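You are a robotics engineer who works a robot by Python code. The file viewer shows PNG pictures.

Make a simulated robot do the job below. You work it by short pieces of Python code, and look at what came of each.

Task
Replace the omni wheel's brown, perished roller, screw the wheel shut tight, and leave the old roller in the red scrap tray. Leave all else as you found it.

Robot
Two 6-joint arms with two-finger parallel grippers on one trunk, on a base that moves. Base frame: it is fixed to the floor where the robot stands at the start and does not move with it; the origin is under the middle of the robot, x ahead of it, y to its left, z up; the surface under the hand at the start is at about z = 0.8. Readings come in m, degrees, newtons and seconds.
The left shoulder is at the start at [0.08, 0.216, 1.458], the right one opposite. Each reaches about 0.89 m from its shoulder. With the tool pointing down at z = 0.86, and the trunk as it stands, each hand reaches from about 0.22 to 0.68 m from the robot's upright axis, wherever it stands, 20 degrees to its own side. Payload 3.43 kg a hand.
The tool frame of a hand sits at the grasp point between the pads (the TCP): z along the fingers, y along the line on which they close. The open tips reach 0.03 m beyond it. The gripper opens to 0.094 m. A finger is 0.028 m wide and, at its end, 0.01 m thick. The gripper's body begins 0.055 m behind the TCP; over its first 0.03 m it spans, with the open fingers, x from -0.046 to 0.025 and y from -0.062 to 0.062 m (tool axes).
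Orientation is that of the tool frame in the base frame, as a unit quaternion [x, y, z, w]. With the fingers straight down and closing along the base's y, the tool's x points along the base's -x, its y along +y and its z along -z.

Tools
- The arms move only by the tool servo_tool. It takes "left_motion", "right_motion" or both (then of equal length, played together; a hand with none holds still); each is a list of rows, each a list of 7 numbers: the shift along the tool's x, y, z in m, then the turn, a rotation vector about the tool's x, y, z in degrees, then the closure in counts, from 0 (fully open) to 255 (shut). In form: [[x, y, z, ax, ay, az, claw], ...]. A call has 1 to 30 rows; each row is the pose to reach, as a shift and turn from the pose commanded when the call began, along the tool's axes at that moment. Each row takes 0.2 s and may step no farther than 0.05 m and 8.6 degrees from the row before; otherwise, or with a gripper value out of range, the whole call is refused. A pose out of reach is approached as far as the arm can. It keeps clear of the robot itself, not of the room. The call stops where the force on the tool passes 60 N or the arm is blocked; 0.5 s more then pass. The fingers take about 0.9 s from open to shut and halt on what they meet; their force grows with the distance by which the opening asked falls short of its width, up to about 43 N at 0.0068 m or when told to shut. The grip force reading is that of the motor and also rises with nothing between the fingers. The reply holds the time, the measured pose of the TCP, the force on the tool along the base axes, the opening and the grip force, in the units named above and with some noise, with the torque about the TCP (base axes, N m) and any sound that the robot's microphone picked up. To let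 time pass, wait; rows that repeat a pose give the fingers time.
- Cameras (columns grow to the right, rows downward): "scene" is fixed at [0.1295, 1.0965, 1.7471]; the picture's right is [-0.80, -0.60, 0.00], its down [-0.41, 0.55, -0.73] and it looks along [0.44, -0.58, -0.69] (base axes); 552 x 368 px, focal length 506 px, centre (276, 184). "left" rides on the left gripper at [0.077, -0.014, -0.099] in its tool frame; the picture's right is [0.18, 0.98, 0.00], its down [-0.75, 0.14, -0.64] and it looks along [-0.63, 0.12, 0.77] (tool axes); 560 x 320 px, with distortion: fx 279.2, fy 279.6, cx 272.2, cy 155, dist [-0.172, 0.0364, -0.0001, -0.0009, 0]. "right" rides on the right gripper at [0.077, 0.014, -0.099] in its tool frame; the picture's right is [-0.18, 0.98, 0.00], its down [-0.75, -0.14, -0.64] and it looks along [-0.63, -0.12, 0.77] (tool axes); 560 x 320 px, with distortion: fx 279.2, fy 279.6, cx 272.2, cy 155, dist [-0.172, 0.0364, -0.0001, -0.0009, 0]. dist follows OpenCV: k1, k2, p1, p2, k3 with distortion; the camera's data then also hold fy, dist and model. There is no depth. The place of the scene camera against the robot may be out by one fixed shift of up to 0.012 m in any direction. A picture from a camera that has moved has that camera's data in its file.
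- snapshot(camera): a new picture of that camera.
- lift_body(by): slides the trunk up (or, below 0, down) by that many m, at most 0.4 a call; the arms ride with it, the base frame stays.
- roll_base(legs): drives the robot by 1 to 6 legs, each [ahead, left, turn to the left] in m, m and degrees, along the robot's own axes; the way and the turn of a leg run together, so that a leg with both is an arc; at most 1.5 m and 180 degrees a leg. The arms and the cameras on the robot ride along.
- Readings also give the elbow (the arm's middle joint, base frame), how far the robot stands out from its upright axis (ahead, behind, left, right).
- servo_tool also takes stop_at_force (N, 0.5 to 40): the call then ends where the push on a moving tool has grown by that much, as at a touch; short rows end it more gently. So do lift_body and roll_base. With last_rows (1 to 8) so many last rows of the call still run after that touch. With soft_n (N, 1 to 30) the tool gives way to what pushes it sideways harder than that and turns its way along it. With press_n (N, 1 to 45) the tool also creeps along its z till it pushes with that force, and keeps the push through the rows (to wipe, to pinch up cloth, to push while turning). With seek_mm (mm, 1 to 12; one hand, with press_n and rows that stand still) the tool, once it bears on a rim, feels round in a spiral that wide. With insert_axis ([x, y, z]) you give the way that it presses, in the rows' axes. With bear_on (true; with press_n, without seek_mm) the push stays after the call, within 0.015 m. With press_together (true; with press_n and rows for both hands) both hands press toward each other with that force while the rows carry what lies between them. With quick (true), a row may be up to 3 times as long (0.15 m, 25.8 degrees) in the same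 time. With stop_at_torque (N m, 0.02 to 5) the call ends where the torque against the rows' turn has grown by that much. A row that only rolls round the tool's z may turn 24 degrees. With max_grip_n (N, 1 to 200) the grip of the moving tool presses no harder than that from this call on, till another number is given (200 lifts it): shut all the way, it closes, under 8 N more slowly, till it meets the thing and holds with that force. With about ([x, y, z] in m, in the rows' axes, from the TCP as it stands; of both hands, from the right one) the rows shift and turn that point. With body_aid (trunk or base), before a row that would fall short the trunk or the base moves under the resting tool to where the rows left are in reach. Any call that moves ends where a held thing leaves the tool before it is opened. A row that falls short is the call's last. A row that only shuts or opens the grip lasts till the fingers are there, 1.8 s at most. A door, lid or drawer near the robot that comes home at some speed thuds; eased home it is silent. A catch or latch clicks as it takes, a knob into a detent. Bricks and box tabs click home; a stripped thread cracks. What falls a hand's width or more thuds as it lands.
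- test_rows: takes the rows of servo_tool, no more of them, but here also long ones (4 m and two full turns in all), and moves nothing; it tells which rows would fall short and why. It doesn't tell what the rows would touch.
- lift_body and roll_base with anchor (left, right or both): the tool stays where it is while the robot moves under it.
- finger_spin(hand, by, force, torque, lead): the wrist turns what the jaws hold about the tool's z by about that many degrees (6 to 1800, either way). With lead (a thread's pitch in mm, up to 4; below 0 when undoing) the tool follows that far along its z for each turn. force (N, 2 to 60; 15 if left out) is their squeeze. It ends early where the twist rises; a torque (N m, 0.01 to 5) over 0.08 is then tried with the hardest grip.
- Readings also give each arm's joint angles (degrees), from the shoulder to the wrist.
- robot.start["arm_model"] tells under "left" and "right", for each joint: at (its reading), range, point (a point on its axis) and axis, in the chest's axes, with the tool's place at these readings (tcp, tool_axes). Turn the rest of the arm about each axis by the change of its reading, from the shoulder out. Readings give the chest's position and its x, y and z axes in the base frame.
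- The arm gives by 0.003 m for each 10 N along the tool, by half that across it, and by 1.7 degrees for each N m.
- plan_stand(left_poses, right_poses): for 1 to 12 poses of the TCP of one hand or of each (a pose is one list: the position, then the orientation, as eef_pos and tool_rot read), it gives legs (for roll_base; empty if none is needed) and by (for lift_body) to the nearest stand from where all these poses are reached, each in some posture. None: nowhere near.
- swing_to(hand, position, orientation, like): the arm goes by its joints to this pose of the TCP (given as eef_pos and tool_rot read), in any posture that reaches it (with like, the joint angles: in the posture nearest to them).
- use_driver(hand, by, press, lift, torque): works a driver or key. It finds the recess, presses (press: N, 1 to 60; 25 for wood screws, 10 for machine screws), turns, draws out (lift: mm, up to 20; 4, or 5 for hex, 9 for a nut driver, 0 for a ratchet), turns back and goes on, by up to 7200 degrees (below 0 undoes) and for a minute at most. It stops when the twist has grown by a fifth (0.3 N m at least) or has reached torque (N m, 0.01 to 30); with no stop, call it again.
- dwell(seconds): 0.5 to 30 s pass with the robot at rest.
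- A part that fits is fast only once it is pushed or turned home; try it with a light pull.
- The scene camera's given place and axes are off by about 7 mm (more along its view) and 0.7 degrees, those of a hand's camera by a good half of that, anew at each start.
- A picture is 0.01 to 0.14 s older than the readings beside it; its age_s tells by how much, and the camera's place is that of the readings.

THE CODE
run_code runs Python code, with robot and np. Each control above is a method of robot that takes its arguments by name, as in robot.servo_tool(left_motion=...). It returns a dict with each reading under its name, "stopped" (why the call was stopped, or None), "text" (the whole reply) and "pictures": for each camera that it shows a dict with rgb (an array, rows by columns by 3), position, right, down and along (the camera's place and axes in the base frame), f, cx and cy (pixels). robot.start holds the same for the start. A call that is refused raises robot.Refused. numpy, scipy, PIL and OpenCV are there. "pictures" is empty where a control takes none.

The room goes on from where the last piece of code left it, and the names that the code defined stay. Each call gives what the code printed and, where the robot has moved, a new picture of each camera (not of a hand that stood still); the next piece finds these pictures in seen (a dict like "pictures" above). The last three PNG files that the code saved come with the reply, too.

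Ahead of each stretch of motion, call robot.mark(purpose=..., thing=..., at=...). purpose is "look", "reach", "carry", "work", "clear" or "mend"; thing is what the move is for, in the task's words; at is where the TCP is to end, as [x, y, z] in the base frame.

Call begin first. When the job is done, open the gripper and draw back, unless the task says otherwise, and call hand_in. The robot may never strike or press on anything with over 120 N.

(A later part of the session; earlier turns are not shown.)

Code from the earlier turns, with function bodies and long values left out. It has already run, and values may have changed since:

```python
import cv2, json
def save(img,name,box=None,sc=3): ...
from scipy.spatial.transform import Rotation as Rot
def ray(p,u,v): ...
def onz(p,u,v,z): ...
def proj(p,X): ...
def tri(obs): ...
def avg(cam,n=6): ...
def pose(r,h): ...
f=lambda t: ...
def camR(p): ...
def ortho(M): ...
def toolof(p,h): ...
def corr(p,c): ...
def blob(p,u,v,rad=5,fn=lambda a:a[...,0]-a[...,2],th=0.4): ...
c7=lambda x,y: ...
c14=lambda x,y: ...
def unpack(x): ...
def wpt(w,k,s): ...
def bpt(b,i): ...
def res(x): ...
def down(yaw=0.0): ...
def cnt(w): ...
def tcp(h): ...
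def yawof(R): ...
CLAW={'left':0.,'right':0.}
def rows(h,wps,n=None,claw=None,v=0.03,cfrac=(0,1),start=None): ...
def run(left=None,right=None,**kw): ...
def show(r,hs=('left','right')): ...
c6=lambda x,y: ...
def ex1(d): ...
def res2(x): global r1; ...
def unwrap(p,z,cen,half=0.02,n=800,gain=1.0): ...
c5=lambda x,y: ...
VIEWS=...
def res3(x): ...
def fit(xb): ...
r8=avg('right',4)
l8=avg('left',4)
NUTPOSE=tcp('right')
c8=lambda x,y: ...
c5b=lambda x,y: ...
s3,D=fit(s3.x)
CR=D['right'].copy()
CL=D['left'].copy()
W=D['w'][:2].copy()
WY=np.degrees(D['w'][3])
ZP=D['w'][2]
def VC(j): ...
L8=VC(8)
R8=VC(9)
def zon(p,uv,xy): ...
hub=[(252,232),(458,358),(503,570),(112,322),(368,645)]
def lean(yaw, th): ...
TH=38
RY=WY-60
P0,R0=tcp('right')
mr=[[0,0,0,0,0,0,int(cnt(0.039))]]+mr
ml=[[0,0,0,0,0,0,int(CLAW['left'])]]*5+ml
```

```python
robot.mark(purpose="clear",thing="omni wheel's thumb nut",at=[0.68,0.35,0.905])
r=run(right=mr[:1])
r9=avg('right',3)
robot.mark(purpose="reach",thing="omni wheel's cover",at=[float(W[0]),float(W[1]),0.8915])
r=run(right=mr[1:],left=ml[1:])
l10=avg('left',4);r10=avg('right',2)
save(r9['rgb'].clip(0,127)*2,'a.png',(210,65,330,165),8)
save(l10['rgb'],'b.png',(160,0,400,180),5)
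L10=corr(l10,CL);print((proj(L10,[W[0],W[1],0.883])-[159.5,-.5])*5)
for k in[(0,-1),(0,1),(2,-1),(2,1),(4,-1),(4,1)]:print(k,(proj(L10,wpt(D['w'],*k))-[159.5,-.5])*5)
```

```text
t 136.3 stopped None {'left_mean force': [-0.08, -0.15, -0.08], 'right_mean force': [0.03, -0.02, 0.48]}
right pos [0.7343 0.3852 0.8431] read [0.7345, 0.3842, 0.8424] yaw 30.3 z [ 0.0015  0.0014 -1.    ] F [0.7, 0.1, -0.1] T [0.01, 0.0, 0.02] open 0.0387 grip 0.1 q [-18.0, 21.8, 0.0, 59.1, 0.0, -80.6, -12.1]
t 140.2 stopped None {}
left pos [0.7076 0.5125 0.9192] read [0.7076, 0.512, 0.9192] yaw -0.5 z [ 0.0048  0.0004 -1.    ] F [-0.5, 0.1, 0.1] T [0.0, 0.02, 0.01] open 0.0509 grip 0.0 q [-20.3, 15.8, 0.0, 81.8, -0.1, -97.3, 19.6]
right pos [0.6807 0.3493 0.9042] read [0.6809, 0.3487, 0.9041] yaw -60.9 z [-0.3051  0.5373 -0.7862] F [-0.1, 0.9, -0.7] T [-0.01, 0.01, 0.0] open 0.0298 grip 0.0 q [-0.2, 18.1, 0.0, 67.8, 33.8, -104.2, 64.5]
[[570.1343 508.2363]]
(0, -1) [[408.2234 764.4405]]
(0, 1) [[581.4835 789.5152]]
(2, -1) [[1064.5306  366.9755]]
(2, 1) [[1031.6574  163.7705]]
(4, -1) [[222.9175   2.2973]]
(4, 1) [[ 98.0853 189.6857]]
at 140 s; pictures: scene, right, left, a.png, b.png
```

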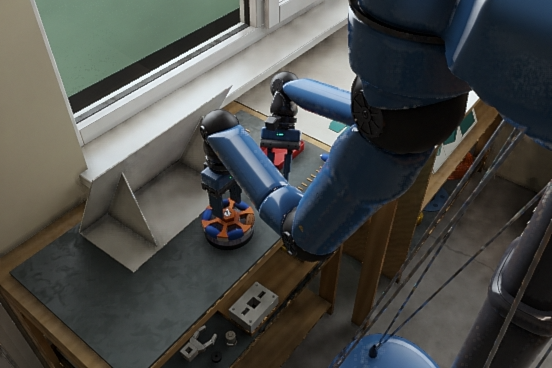

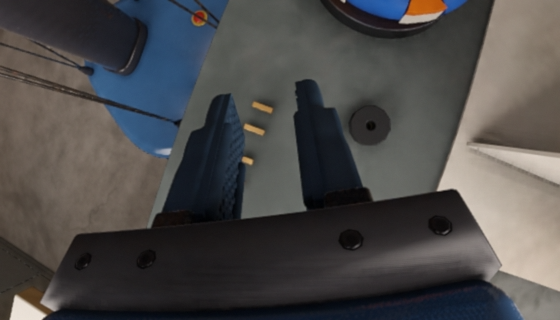

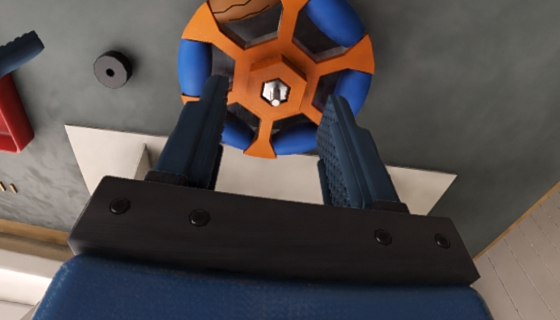

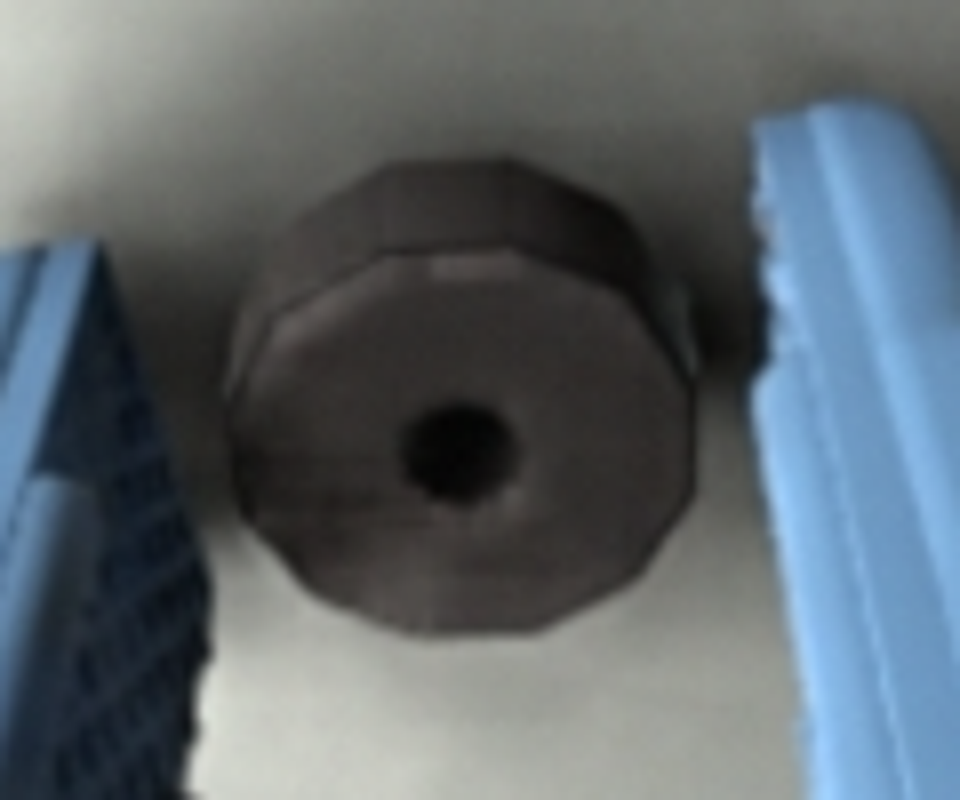

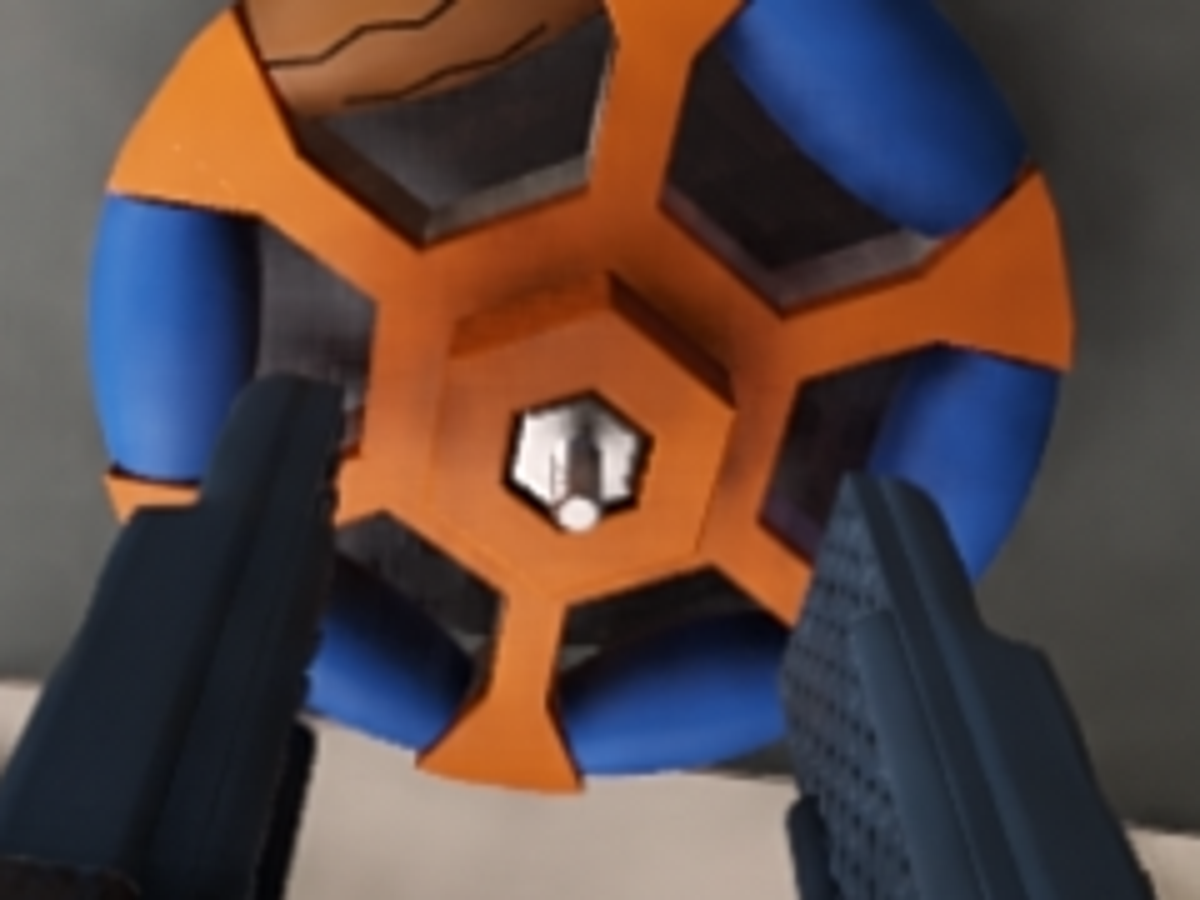

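```python
c=int(cnt(0.044))
r=run(left=[[0,0,z,0,0,0,cc] for z,cc in((0.008,int(cnt(0.048))),(0.018,c),(0.0245,c),(0.0275,c))],stop_at_force=8)
if r['stopped'] is None:
    r=run(left=[[0,0,0,0,0,0,255]],max_grip_n=35)
l11=avg('left',4);COVERPOSE=tcp('left')
save(l11['rgb'],'b.png',(140,0,420,200),4.5)
```

```text
t 141.7 stopped None {}
left pos [0.7072 0.5119 0.8915] read [0.708, 0.512, 0.8908] yaw -0.6 z [ 0.0038  0.0021 -1.    ] F [-0.7, 0.5, -0.3] T [-0.01, 0.03, 0.02] open 0.0439 grip 0.0 q [-20.2, 16.0, 0.0, 76.5, -0.1, -92.3, 19.6]
t 142.6 stopped None {'left_mean force': [-0.1, -0.01, 0.45], 'right_mean force': [-0.07, -0.03, 0.0]}
left pos [0.7061 0.5115 0.8925] read [0.7084, 0.5118, 0.8909] yaw -0.6 z [ 0.0015  0.0009 -1.    ] F [-0.5, -0.7, 0.9] T [0.01, -0.01, -0.03] open 0.0334 grip 32.8 q [-20.2, 16.1, 0.0, 76.5, -0.1, -92.4, 19.6]
at 143 s; pictures: scene, left, b.png
```

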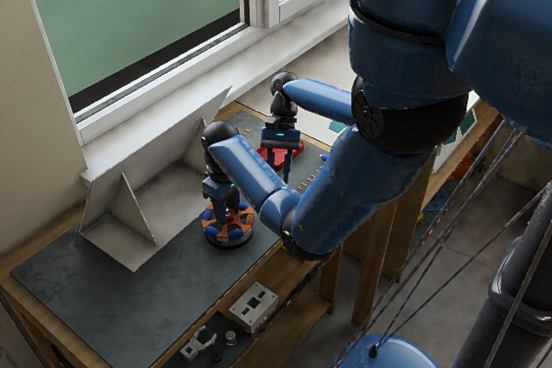

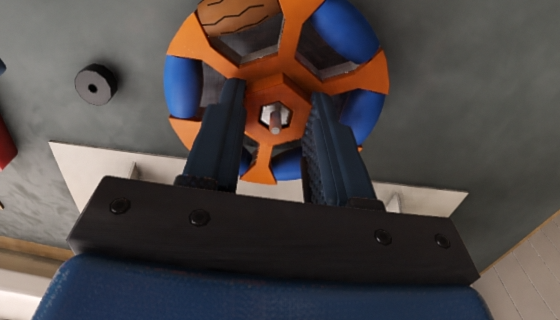

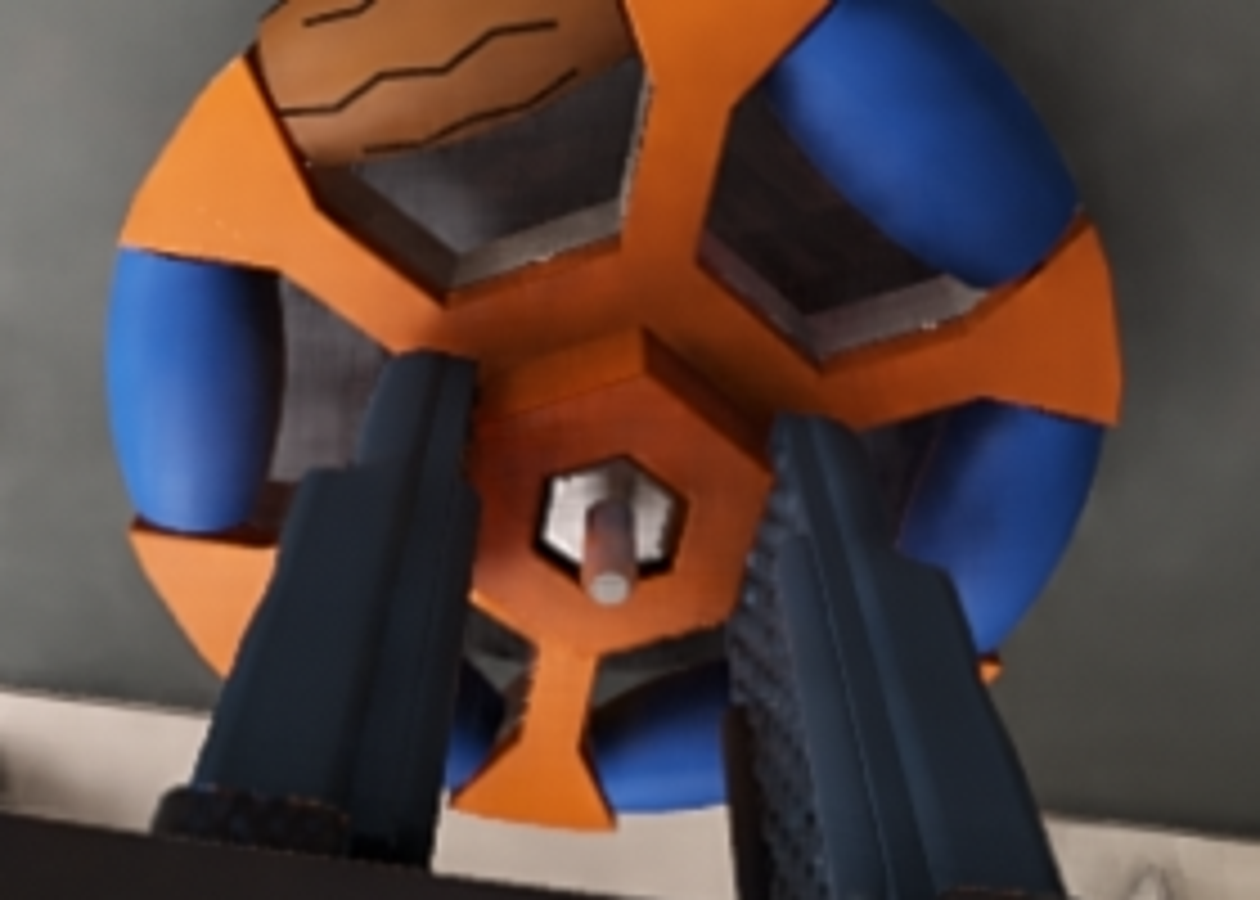

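```python
robot.mark(purpose="carry",thing="omni wheel's cover",at=[0.70,0.70,0.94])
r=run(left=[[0,0,-z,0,0,0,255] for z in(0.002,0.006,0.011,0.016,0.021,0.026,0.031,0.036,0.041,0.045)],stop_at_force=10)
l12=avg('left',4);COVERUP=tcp('left')
save(l12['rgb'],'b.png',(140,0,420,200),4.5)
```

```text
t 145.1 stopped None {}
left pos [0.7067 0.5121 0.9368] read [0.7071, 0.5111, 0.9362] yaw -0.5 z [ 0.0022  0.0007 -1.    ] F [-0.9, -0.5, -0.7] T [0.0, 0.01, -0.01] open 0.0332 grip 33.2 q [-20.2, 16.0, 0.0, 84.6, -0.1, -100.4, 19.6]
at 145 s; pictures: scene, left, b.png
```

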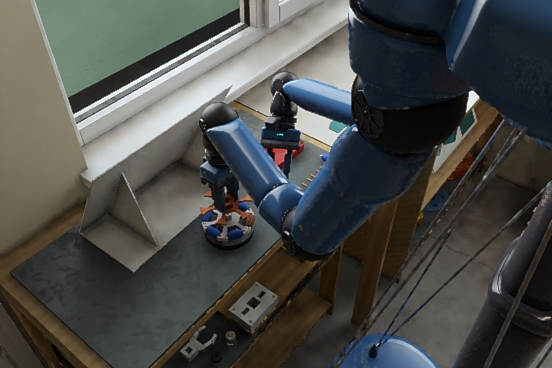

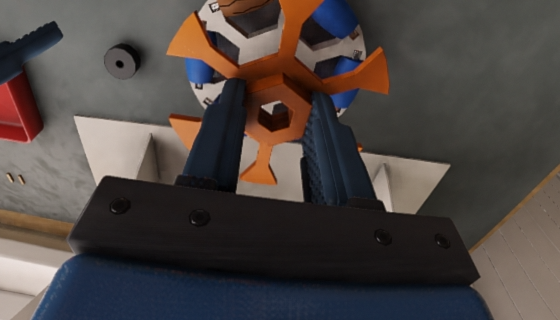

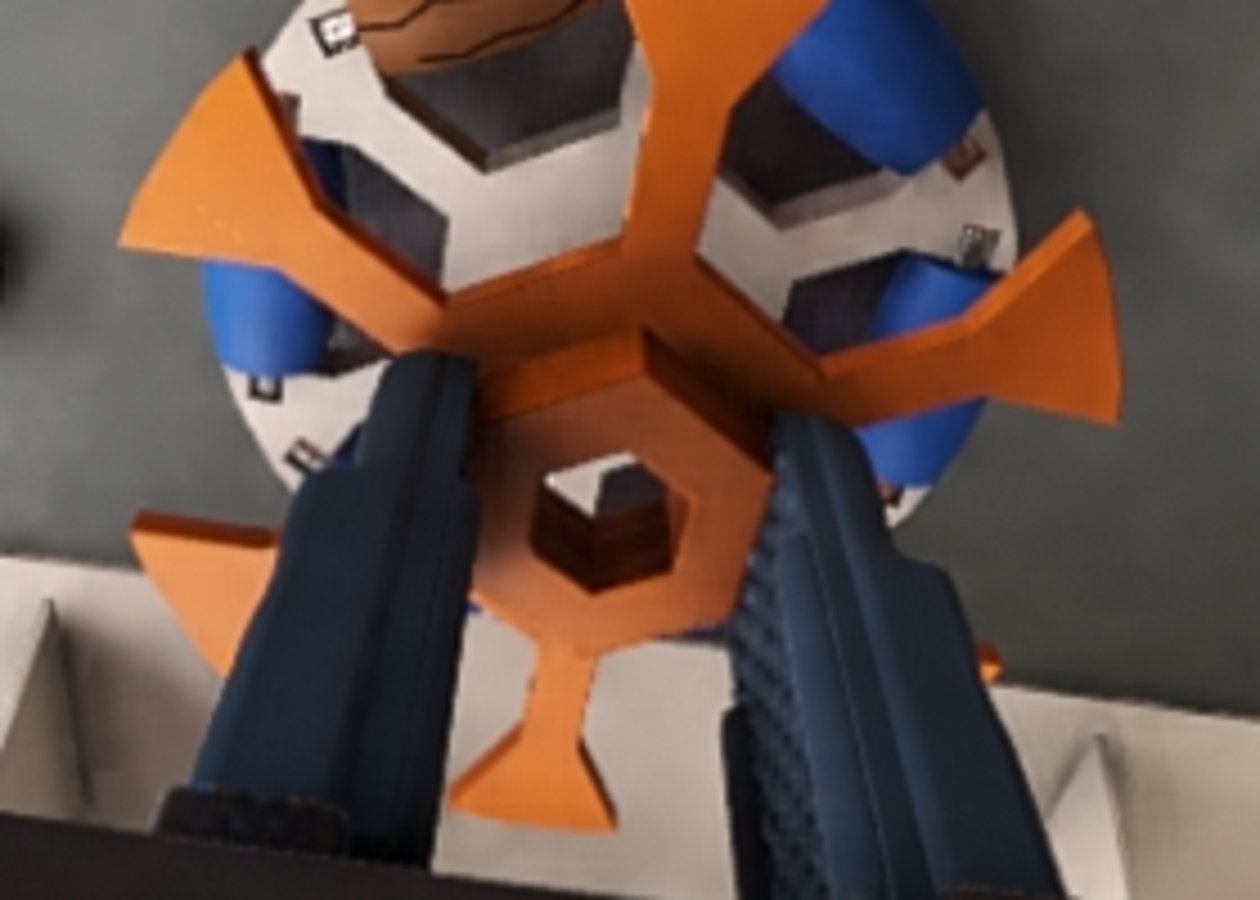

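```python
CORNER=np.array([-0.014,0,0.030])
def grasp_pose(c,yaw,th=TH,de=-0.0025,dz=-0.006):
    R=lean(yaw,th);e=down(yaw)[:,0]
    return np.array(c)+e*de+np.array([0,0,dz])-R@CORNER,R
a=np.radians(WY+210);U=np.array([np.cos(a),np.sin(a),0])
RC=np.r_[W,0.8505]+0.0525*U
GP,GR=grasp_pose(RC,RY);print(RC,GP)
ml=rows('left',[([0.69,0.59,0.942],down(WY)),([0.645,0.67,0.935],down(WY))],n=9)
mr=rows('right',[(GP+[0,-0.03,0.038],GR),(GP+[0,0,0.030],GR)],n=7,claw=cnt(0.027))
mr=[[0,0,0,0,0,0,CLAW['right']]]*5+mr
print(robot.test_rows(right_motion=mr,left_motion=ml+[ml[-1]]*3)['text'])
robot.mark(purpose="reach",thing="brown, perished roller",at=[float(x) for x in GP])
r=run(left=ml,right=mr)
r13=avg('right',5);l13=avg('left',4)
save(r13['rgb'],'a.png',(170,20,410,210),5)
save(l13['rgb'],'b.png',(0,0,170,190),6)
```

```text
[0.6614 0.4859 0.8505] [0.6663 0.4773 0.8768]
every row is in reach
t 147.9 stopped None {}
left pos [0.6463 0.6694 0.9351] read [0.6464, 0.668, 0.9342] yaw -0.8 z [ 0.002  -0.0006 -1.    ] F [0.2, -0.2, -0.3] T [-0.03, 0.02, -0.01] open 0.0332 grip 33.1 q [0.1, 2.0, 0.0, 102.4, 0.0, -104.2, -1.2]
right pos [0.6669 0.477  0.9083] read [0.6659, 0.4764, 0.9078] yaw -60.7 z [-0.2988  0.5368 -0.789 ] F [-0.4, -0.2, 0.4] T [0.0, -0.02, 0.03] open 0.0268 grip 0.0 q [-16.2, 18.5, 0.0, 68.0, 37.0, -95.0, 77.4]
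at 148 s; pictures: scene, right, left, a.png, b.png
```

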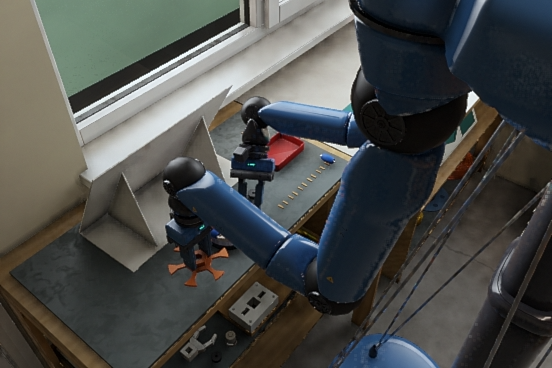

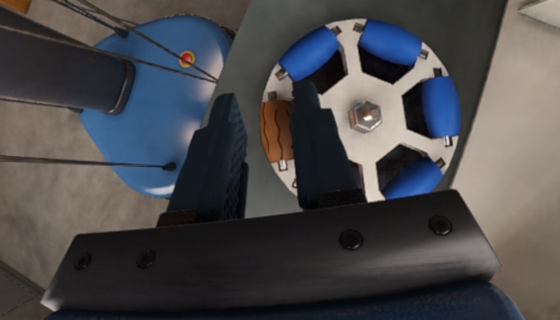

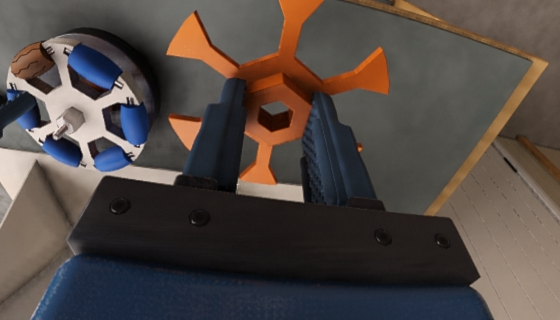

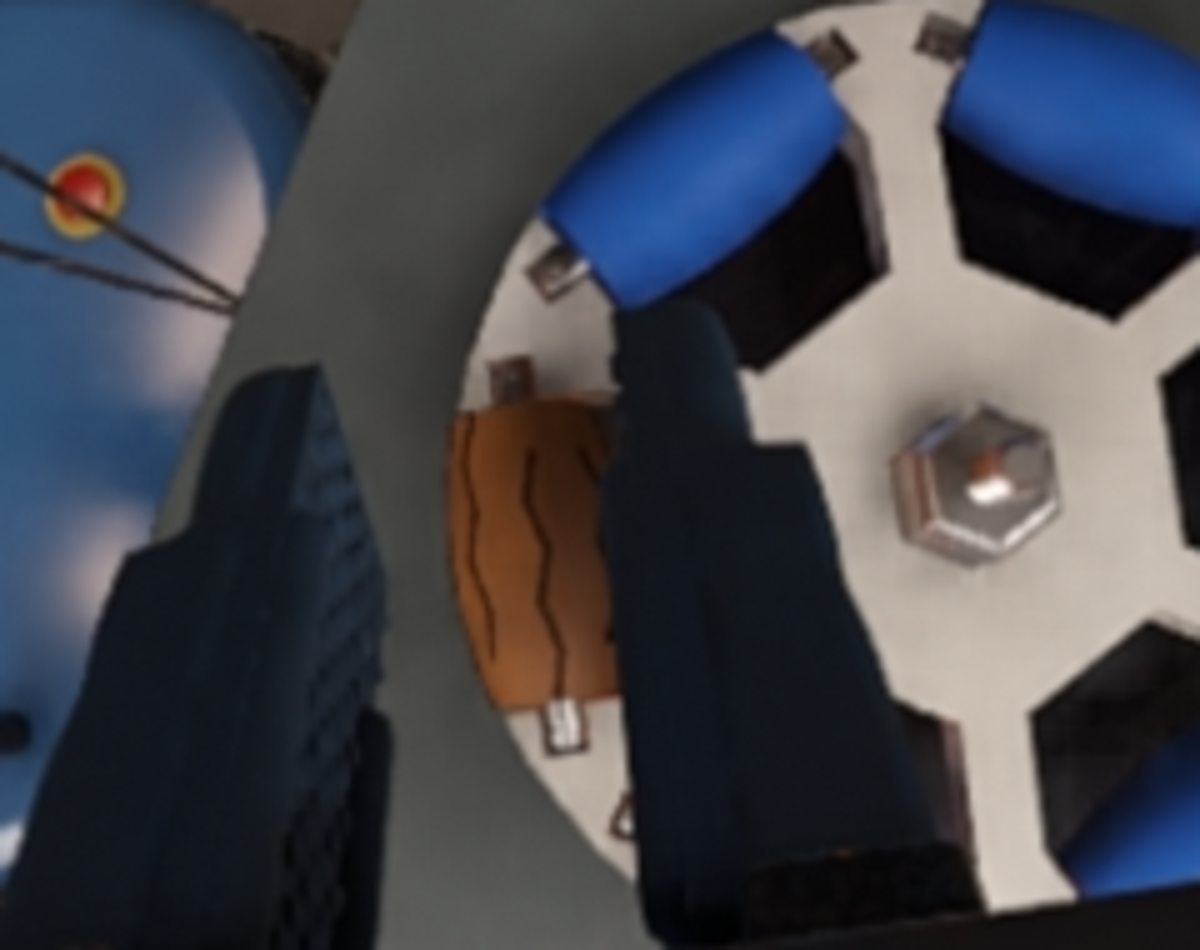

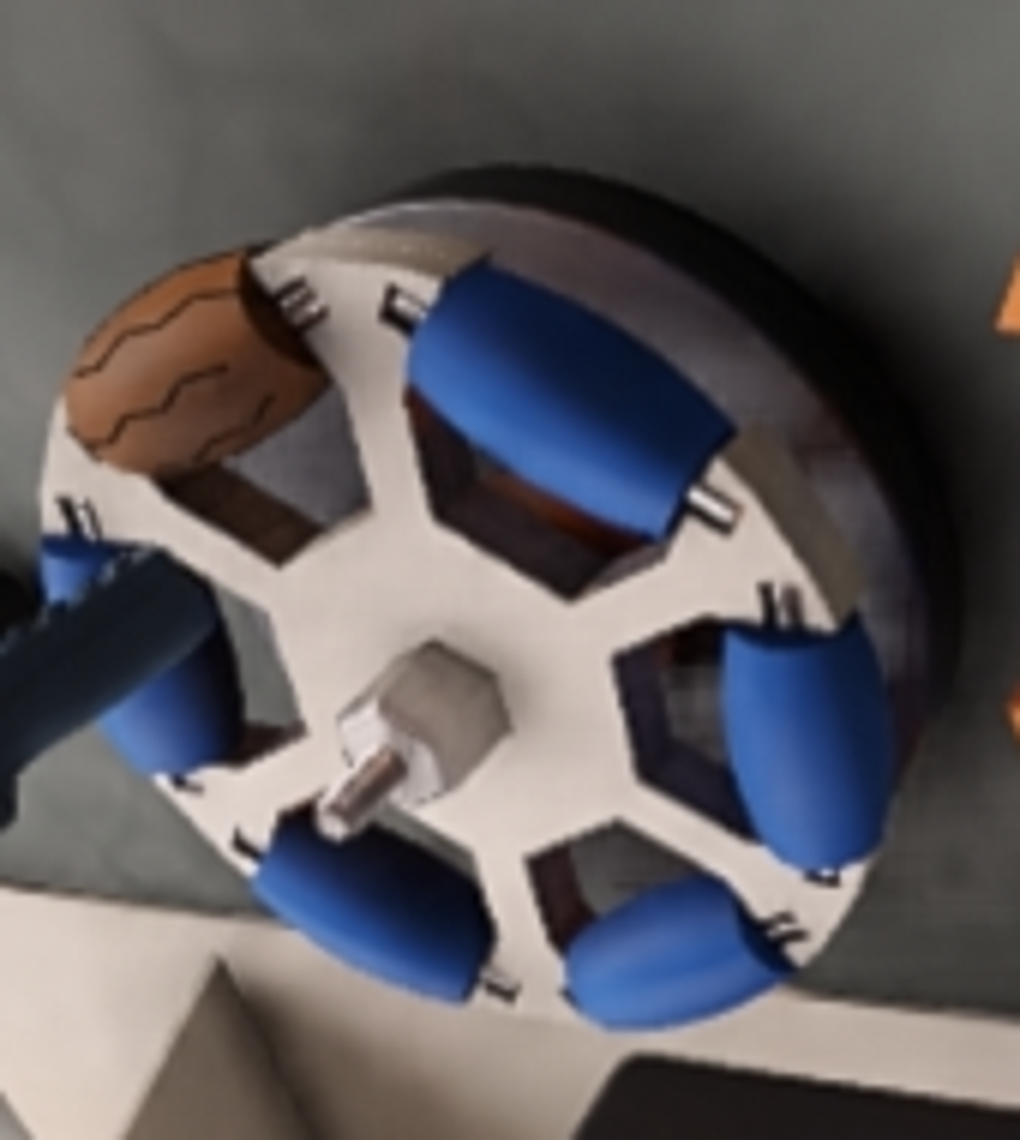

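```python
E=down(RY)[:,0]   # along the roller, towards the camera's side
def unwrap2(p,z,cen,ex,ey,hx,hy,ppm=12,gain=1.0):
    # picture right = ex, up = ey
    gx=(np.arange(int(2*hx*1000*ppm))+.5)/ppm/1000-hx;gy=hy-(np.arange(int(2*hy*1000*ppm))+.5)/ppm/1000
    X,Y=np.meshgrid(gx,gy)
    P_=np.array([cen[0],cen[1],z])+X[...,None]*ex+Y[...,None]*ey
    uv=proj(p,P_.reshape(-1,3)).reshape(*X.shape,2).astype(np.float32)
    return np.clip(cv2.remap(p['rgb'].astype(np.float32),uv[...,0],uv[...,1],cv2.INTER_CUBIC)*gain,0,255)
R13=corr(r13,CR)
im=unwrap2(R13,0.8545,W,-U,E,0.07,0.07,ppm=10).astype(np.uint8).copy()
for k in range(-6,7):
    cv2.line(im,(700+100*k,0),(700+100*k,20),(255,255,0),1);cv2.line(im,(0,700+100*k),(20,700+100*k),(255,255,0),1)
cv2.drawMarker(im,(700,700),(0,255,0),cv2.MARKER_CROSS,30,1)
save(im,'a.png',None,1)
P_,R_=toolof(r13,'right');print(R13['position'],(R13['position']-np.r_[W,0])@-U,(R13['position']-np.r_[W,0])@E)
```

```text
[0.6801 0.4839 1.0262] -0.037188142097120146 -0.010893874534514259
at 148 s; pictures: a.png
```

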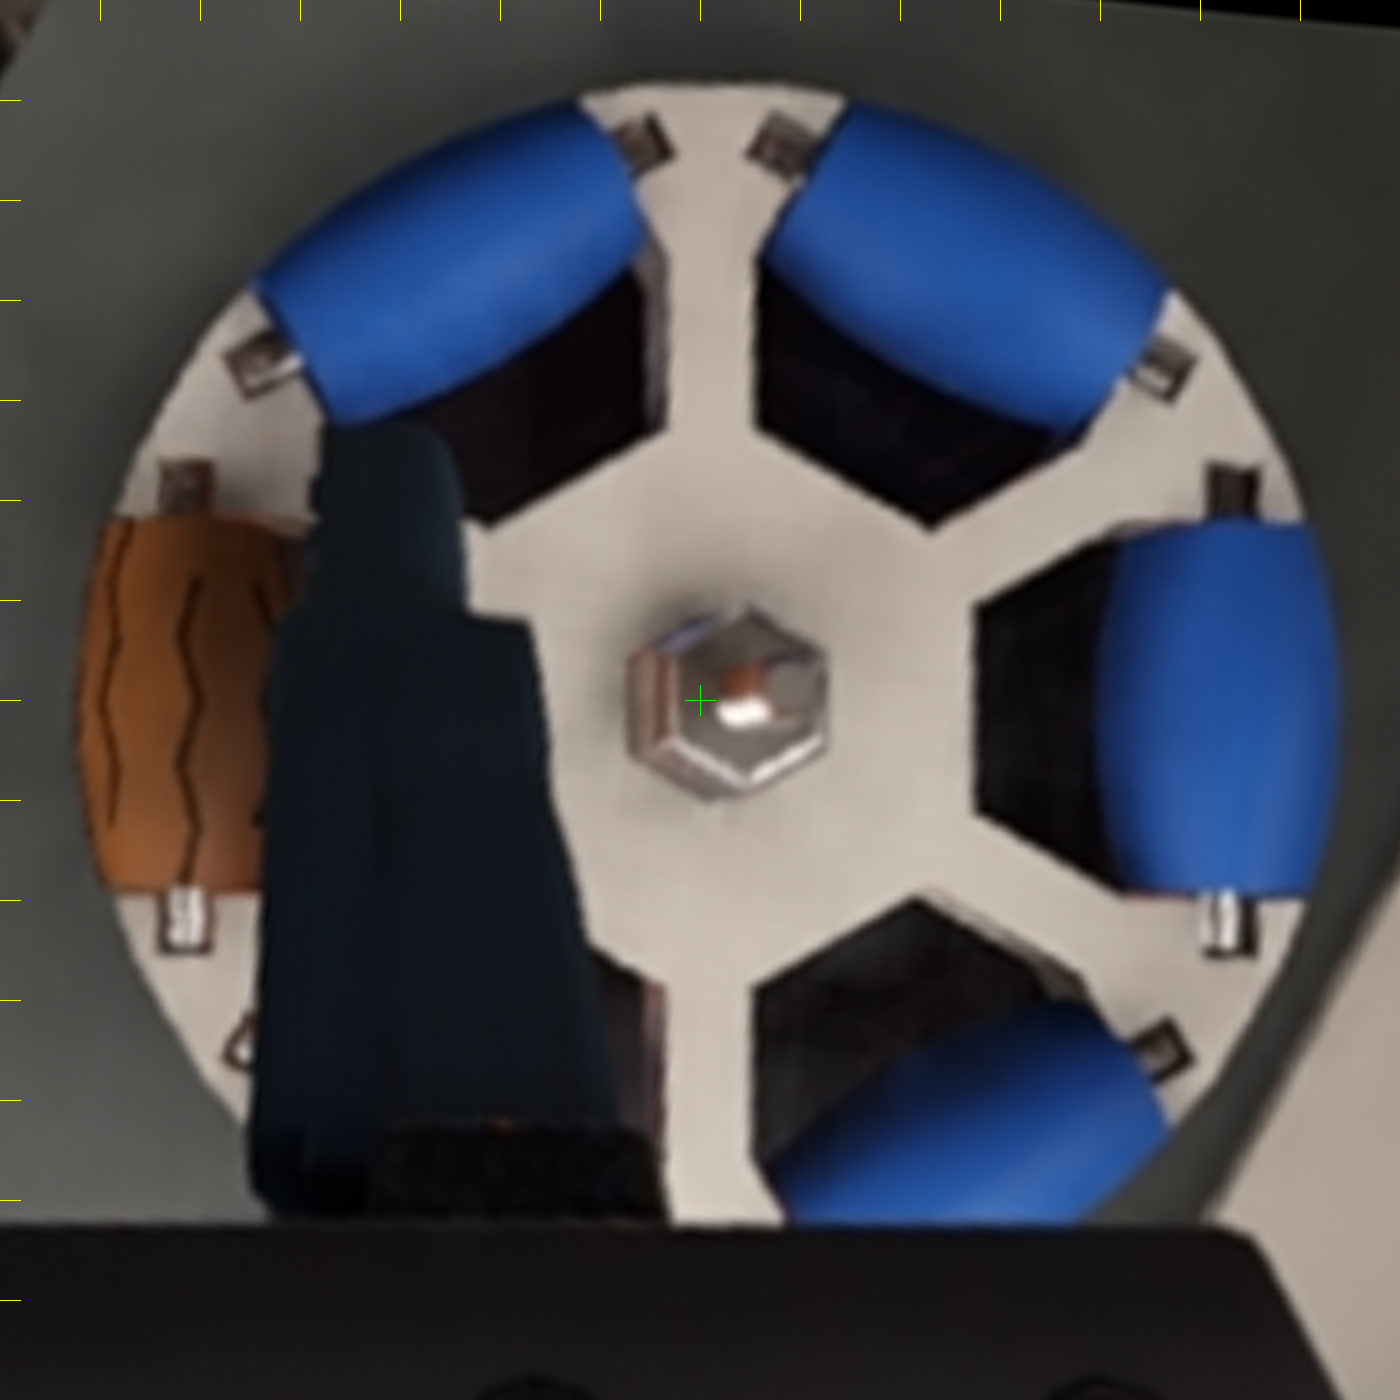

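```python
RC13=np.r_[W,0.8505]+0.0513*U-0.00075*E
GP,GR=grasp_pose(RC13+0.0004*U,RY,de=-0.0023,dz=-0.005)
P0,R0=tcp('right');print(GP-P0)
mr=rows('right',[(GP+[0,0,0.018],GR),(GP,GR)],n=7)
r=run(right=mr,stop_at_force=4)
r14=avg('right',5);l14=avg('left',4)
save(r14['rgb'],'a.png',(170,20,410,210),5,)
save(l14['rgb'],'b.png',(0,20,110,130),9)
```

```text
[ 0.0003  0.0002 -0.0306]
t 149.7 stopped None {}
right pos [0.6664 0.4774 0.8768] read [0.6663, 0.4757, 0.8745] yaw -60.6 z [-0.2989  0.5374 -0.7886] F [0.4, -0.1, 0.5] T [0.05, -0.01, 0.0] open 0.0268 grip 0.0 q [-16.2, 20.1, 0.0, 59.9, 36.8, -89.8, 73.4]
at 150 s; pictures: scene, right, a.png, b.png
```

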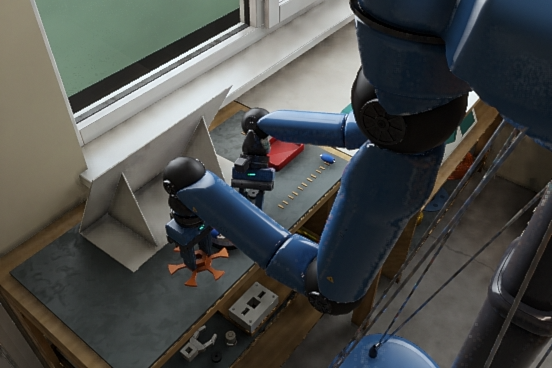

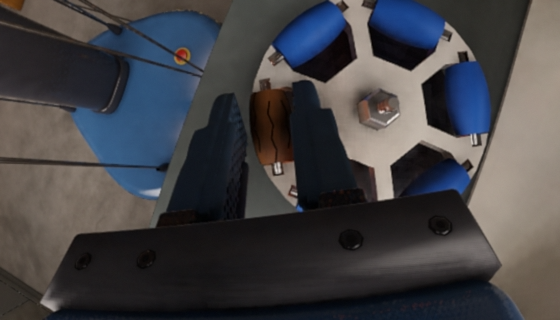

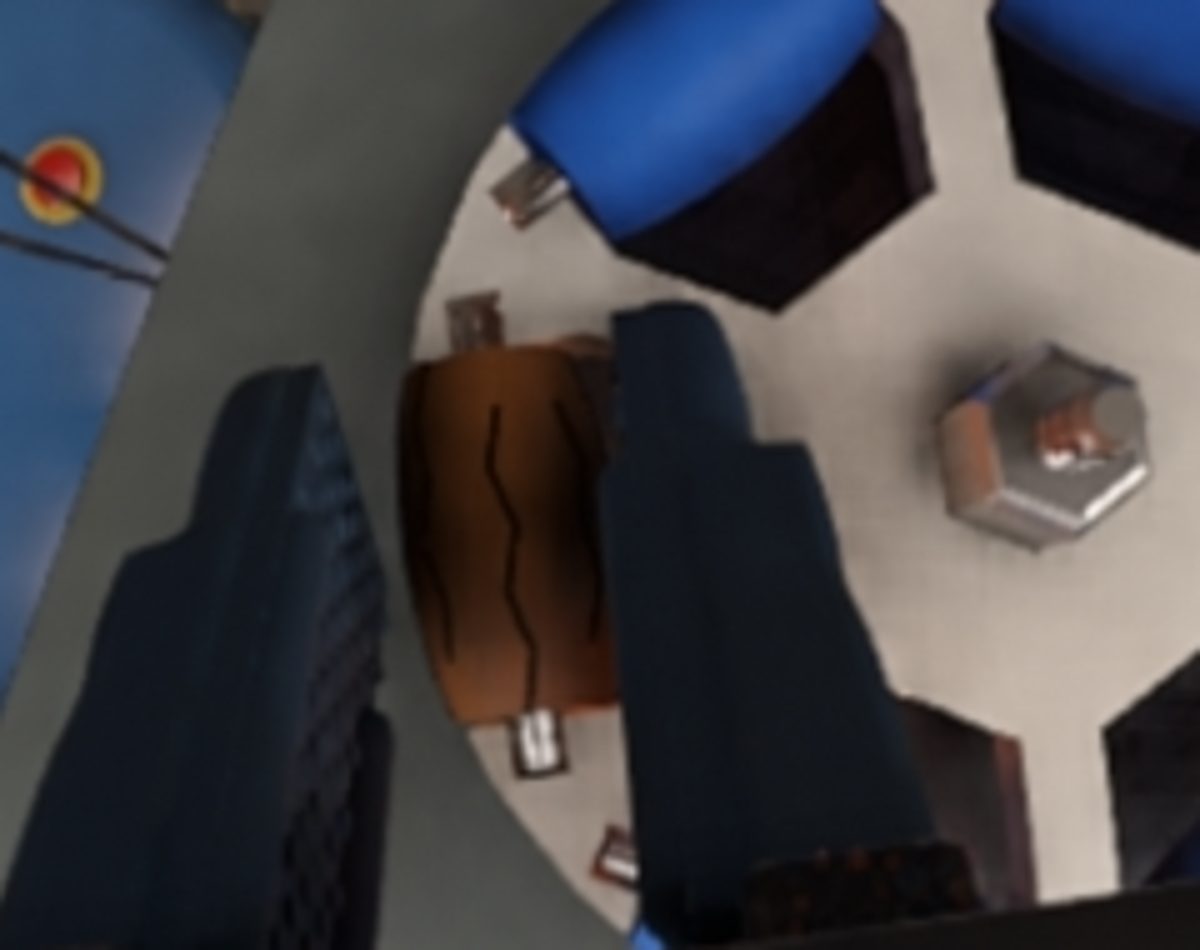

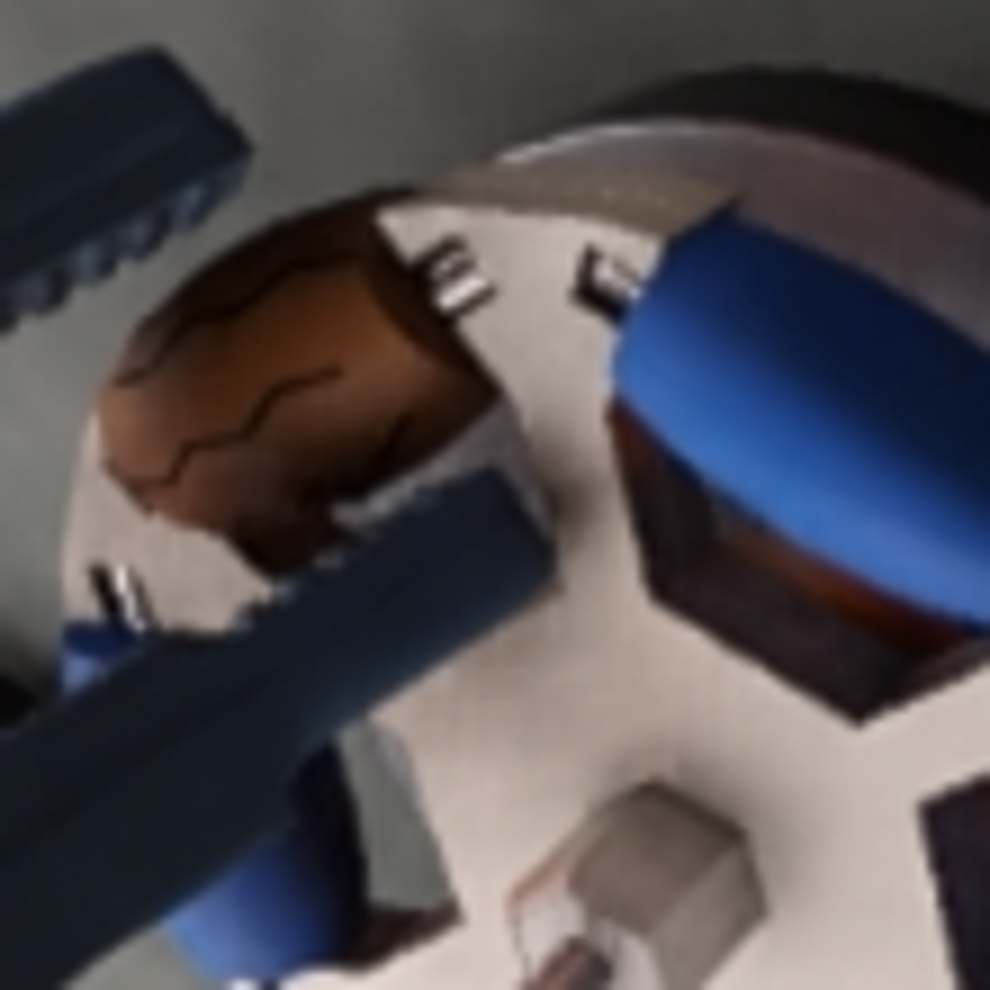

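```python
L14=corr(l14,CL);P_,R_=toolof(r14,'right')
for y in(-0.0143,0.0143):
    for x in(0.014,-0.014):
        X=P_+R_@np.array([x,y,0.03]);print(x,y,X,(proj(L14,X)-[-.5,19.5])*9)
print('stud',(proj(L14,np.r_[W,0.8545])-[-.5,19.5])*9, 'slot end',(proj(L14,np.r_[W,0.8545]+0.0523*U+0.02475*E)-[-.5,19.5])*9)
robot.mark(purpose="reach",thing="brown, perished roller",at=[float(x) for x in GP])
r=run(right=[[0,0,0,0,0,0,255]],max_grip_n=18)
r15=avg('right',5);OLDPOSE=tcp('right')
save(r15['rgb']*1.3,'a.png',(220,50,340,200),7)
save(np.clip(r15['rgb']*1.5,0,255),'a.png',(220,50,340,200),7)
```

```text
0.014 -0.0143 [0.6395 0.4961 0.8617] [[253.056 157.94 ]]
-0.014 -0.0143 [0.6505 0.4769 0.8445] [[232.7848 201.8693]]
0.014 0.0143 [0.6645 0.5102 0.8618] [[494.0982 471.7322]]
-0.014 0.0143 [0.6754 0.491  0.8446] [[452.3278 483.5323]]
stud [[679.8498 864.5113]] slot end [[473.3635 259.0013]]
t 150.8 stopped None {'left_mean force': [0.09, 0.06, -0.43], 'right_mean force': [-0.16, 0.26, 0.06]}
right pos [0.6662 0.4775 0.8768] read [0.666, 0.4759, 0.8746] yaw -60.6 z [-0.2991  0.5375 -0.7885] F [-0.4, -0.1, 0.7] T [-0.02, -0.04, 0.02] open 0.0204 grip 16.5 q [-16.2, 20.0, 0.0, 59.9, 36.9, -89.8, 73.5]
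at 151 s; pictures: scene, right, a.png
```

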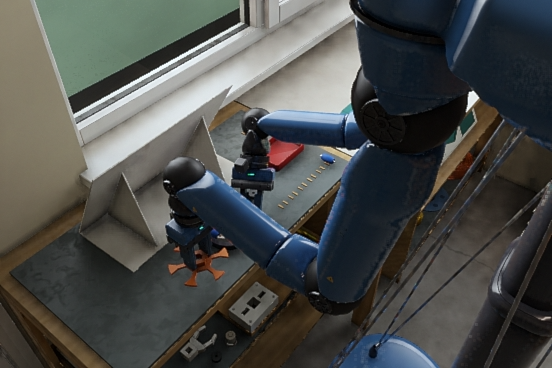

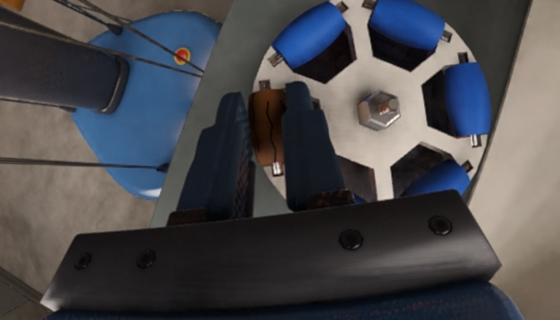

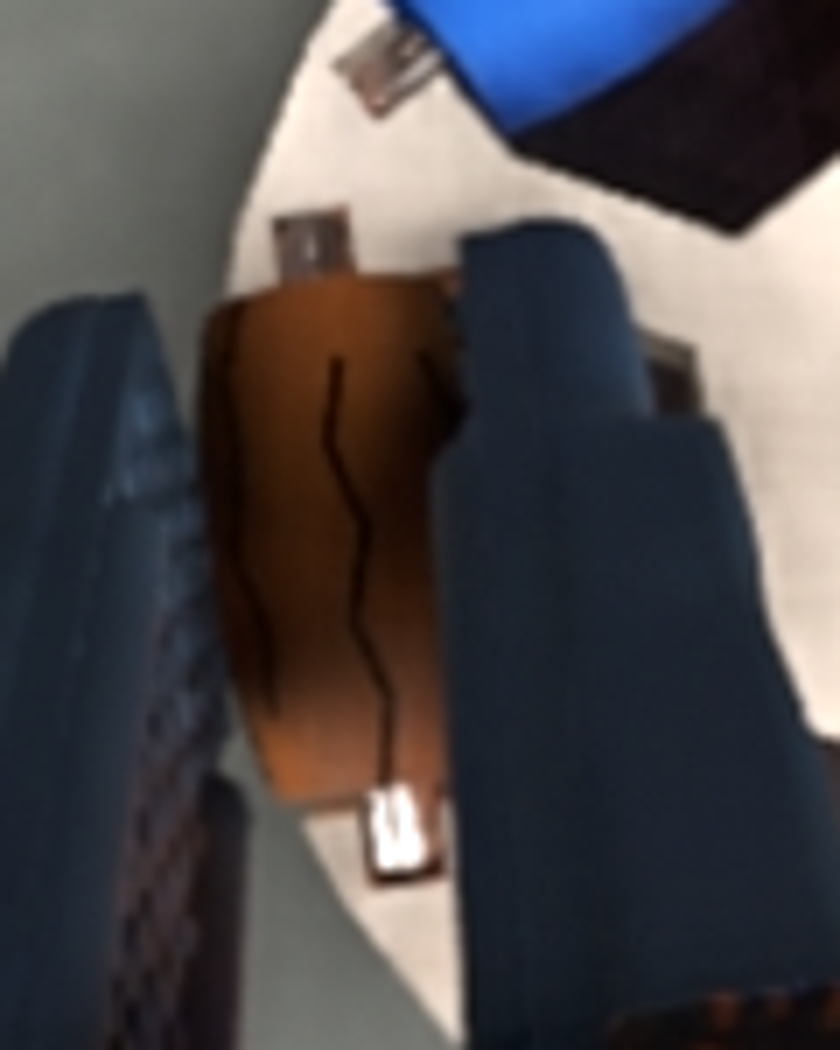

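```python
robot.mark(purpose="carry",thing="brown, perished roller",at=[0.78,0.20,0.85])
P0,R0=tcp('right')
mr=rows('right',[(P0+[0,0,0.03],R0)],n=7)
r=run(right=mr,stop_at_force=6)
r16=avg('right',5);l16=avg('left',4)
save(np.clip(r16['rgb']*1.3,0,255),'a.png',(200,40,400,200),6)
save(l16['rgb'],'b.png',(0,20,110,130),9)
def test_pose(h,wps):
    P0,R0=tcp(h);m=[]
    for P_,R_ in wps:
        m.append([*map(float,(np.array(P_)-P0)@R0),*map(float,Rot.from_matrix(R0.T@R_).as_rotvec(degrees=True)),255])
    return robot.test_rows(**{h+'_motion':m})['text']
for nm,c,yw in(('tray',[0.778,0.21,0.824],-60),('tray',[0.778,0.21,0.824],-90),('tray',[0.778,0.21,0.824],-120),('new',[0.655,0.152,0.8185],0),('new',[0.655,0.152,0.8185],-179)):
    print(nm,yw,test_pose('right',[grasp_pose(np.array(c)+[0,0,0.06],yw),grasp_pose(c,yw)]))
```

```text
t 152.6 stopped None {}
right pos [0.6679 0.4772 0.9057] read [0.666, 0.4771, 0.9055] yaw -60.6 z [-0.2987  0.5382 -0.7881] F [-0.5, 0.1, -1.2] T [0.01, -0.02, -0.01] open 0.0204 grip 16.1 q [-16.2, 18.6, 0.0, 67.6, 37.0, -94.8, 77.2]
tray -60 right hand would fall short: row 1, 2 (row 1: the arm is stretched; short by 0.027 m and 0.0 degrees; the last pose is in reach with the trunk moved by -0.1 m; with body_aid the robot looks for a place from which the rows are in reach)
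tray -90 every row is in reach
tray -120 every row is in reach
new 0 right hand would fall short: row 1 (row 1: joint 5 at its end (1 is at the shoulder); short by 0.16 m and 30.0 degrees; another posture of the arm reaches the last pose; with body_aid the robot looks for a place from which the rows are in reach)
new -179 every row is in reach
at 153 s; pictures: scene, right, a.png, b.png
```

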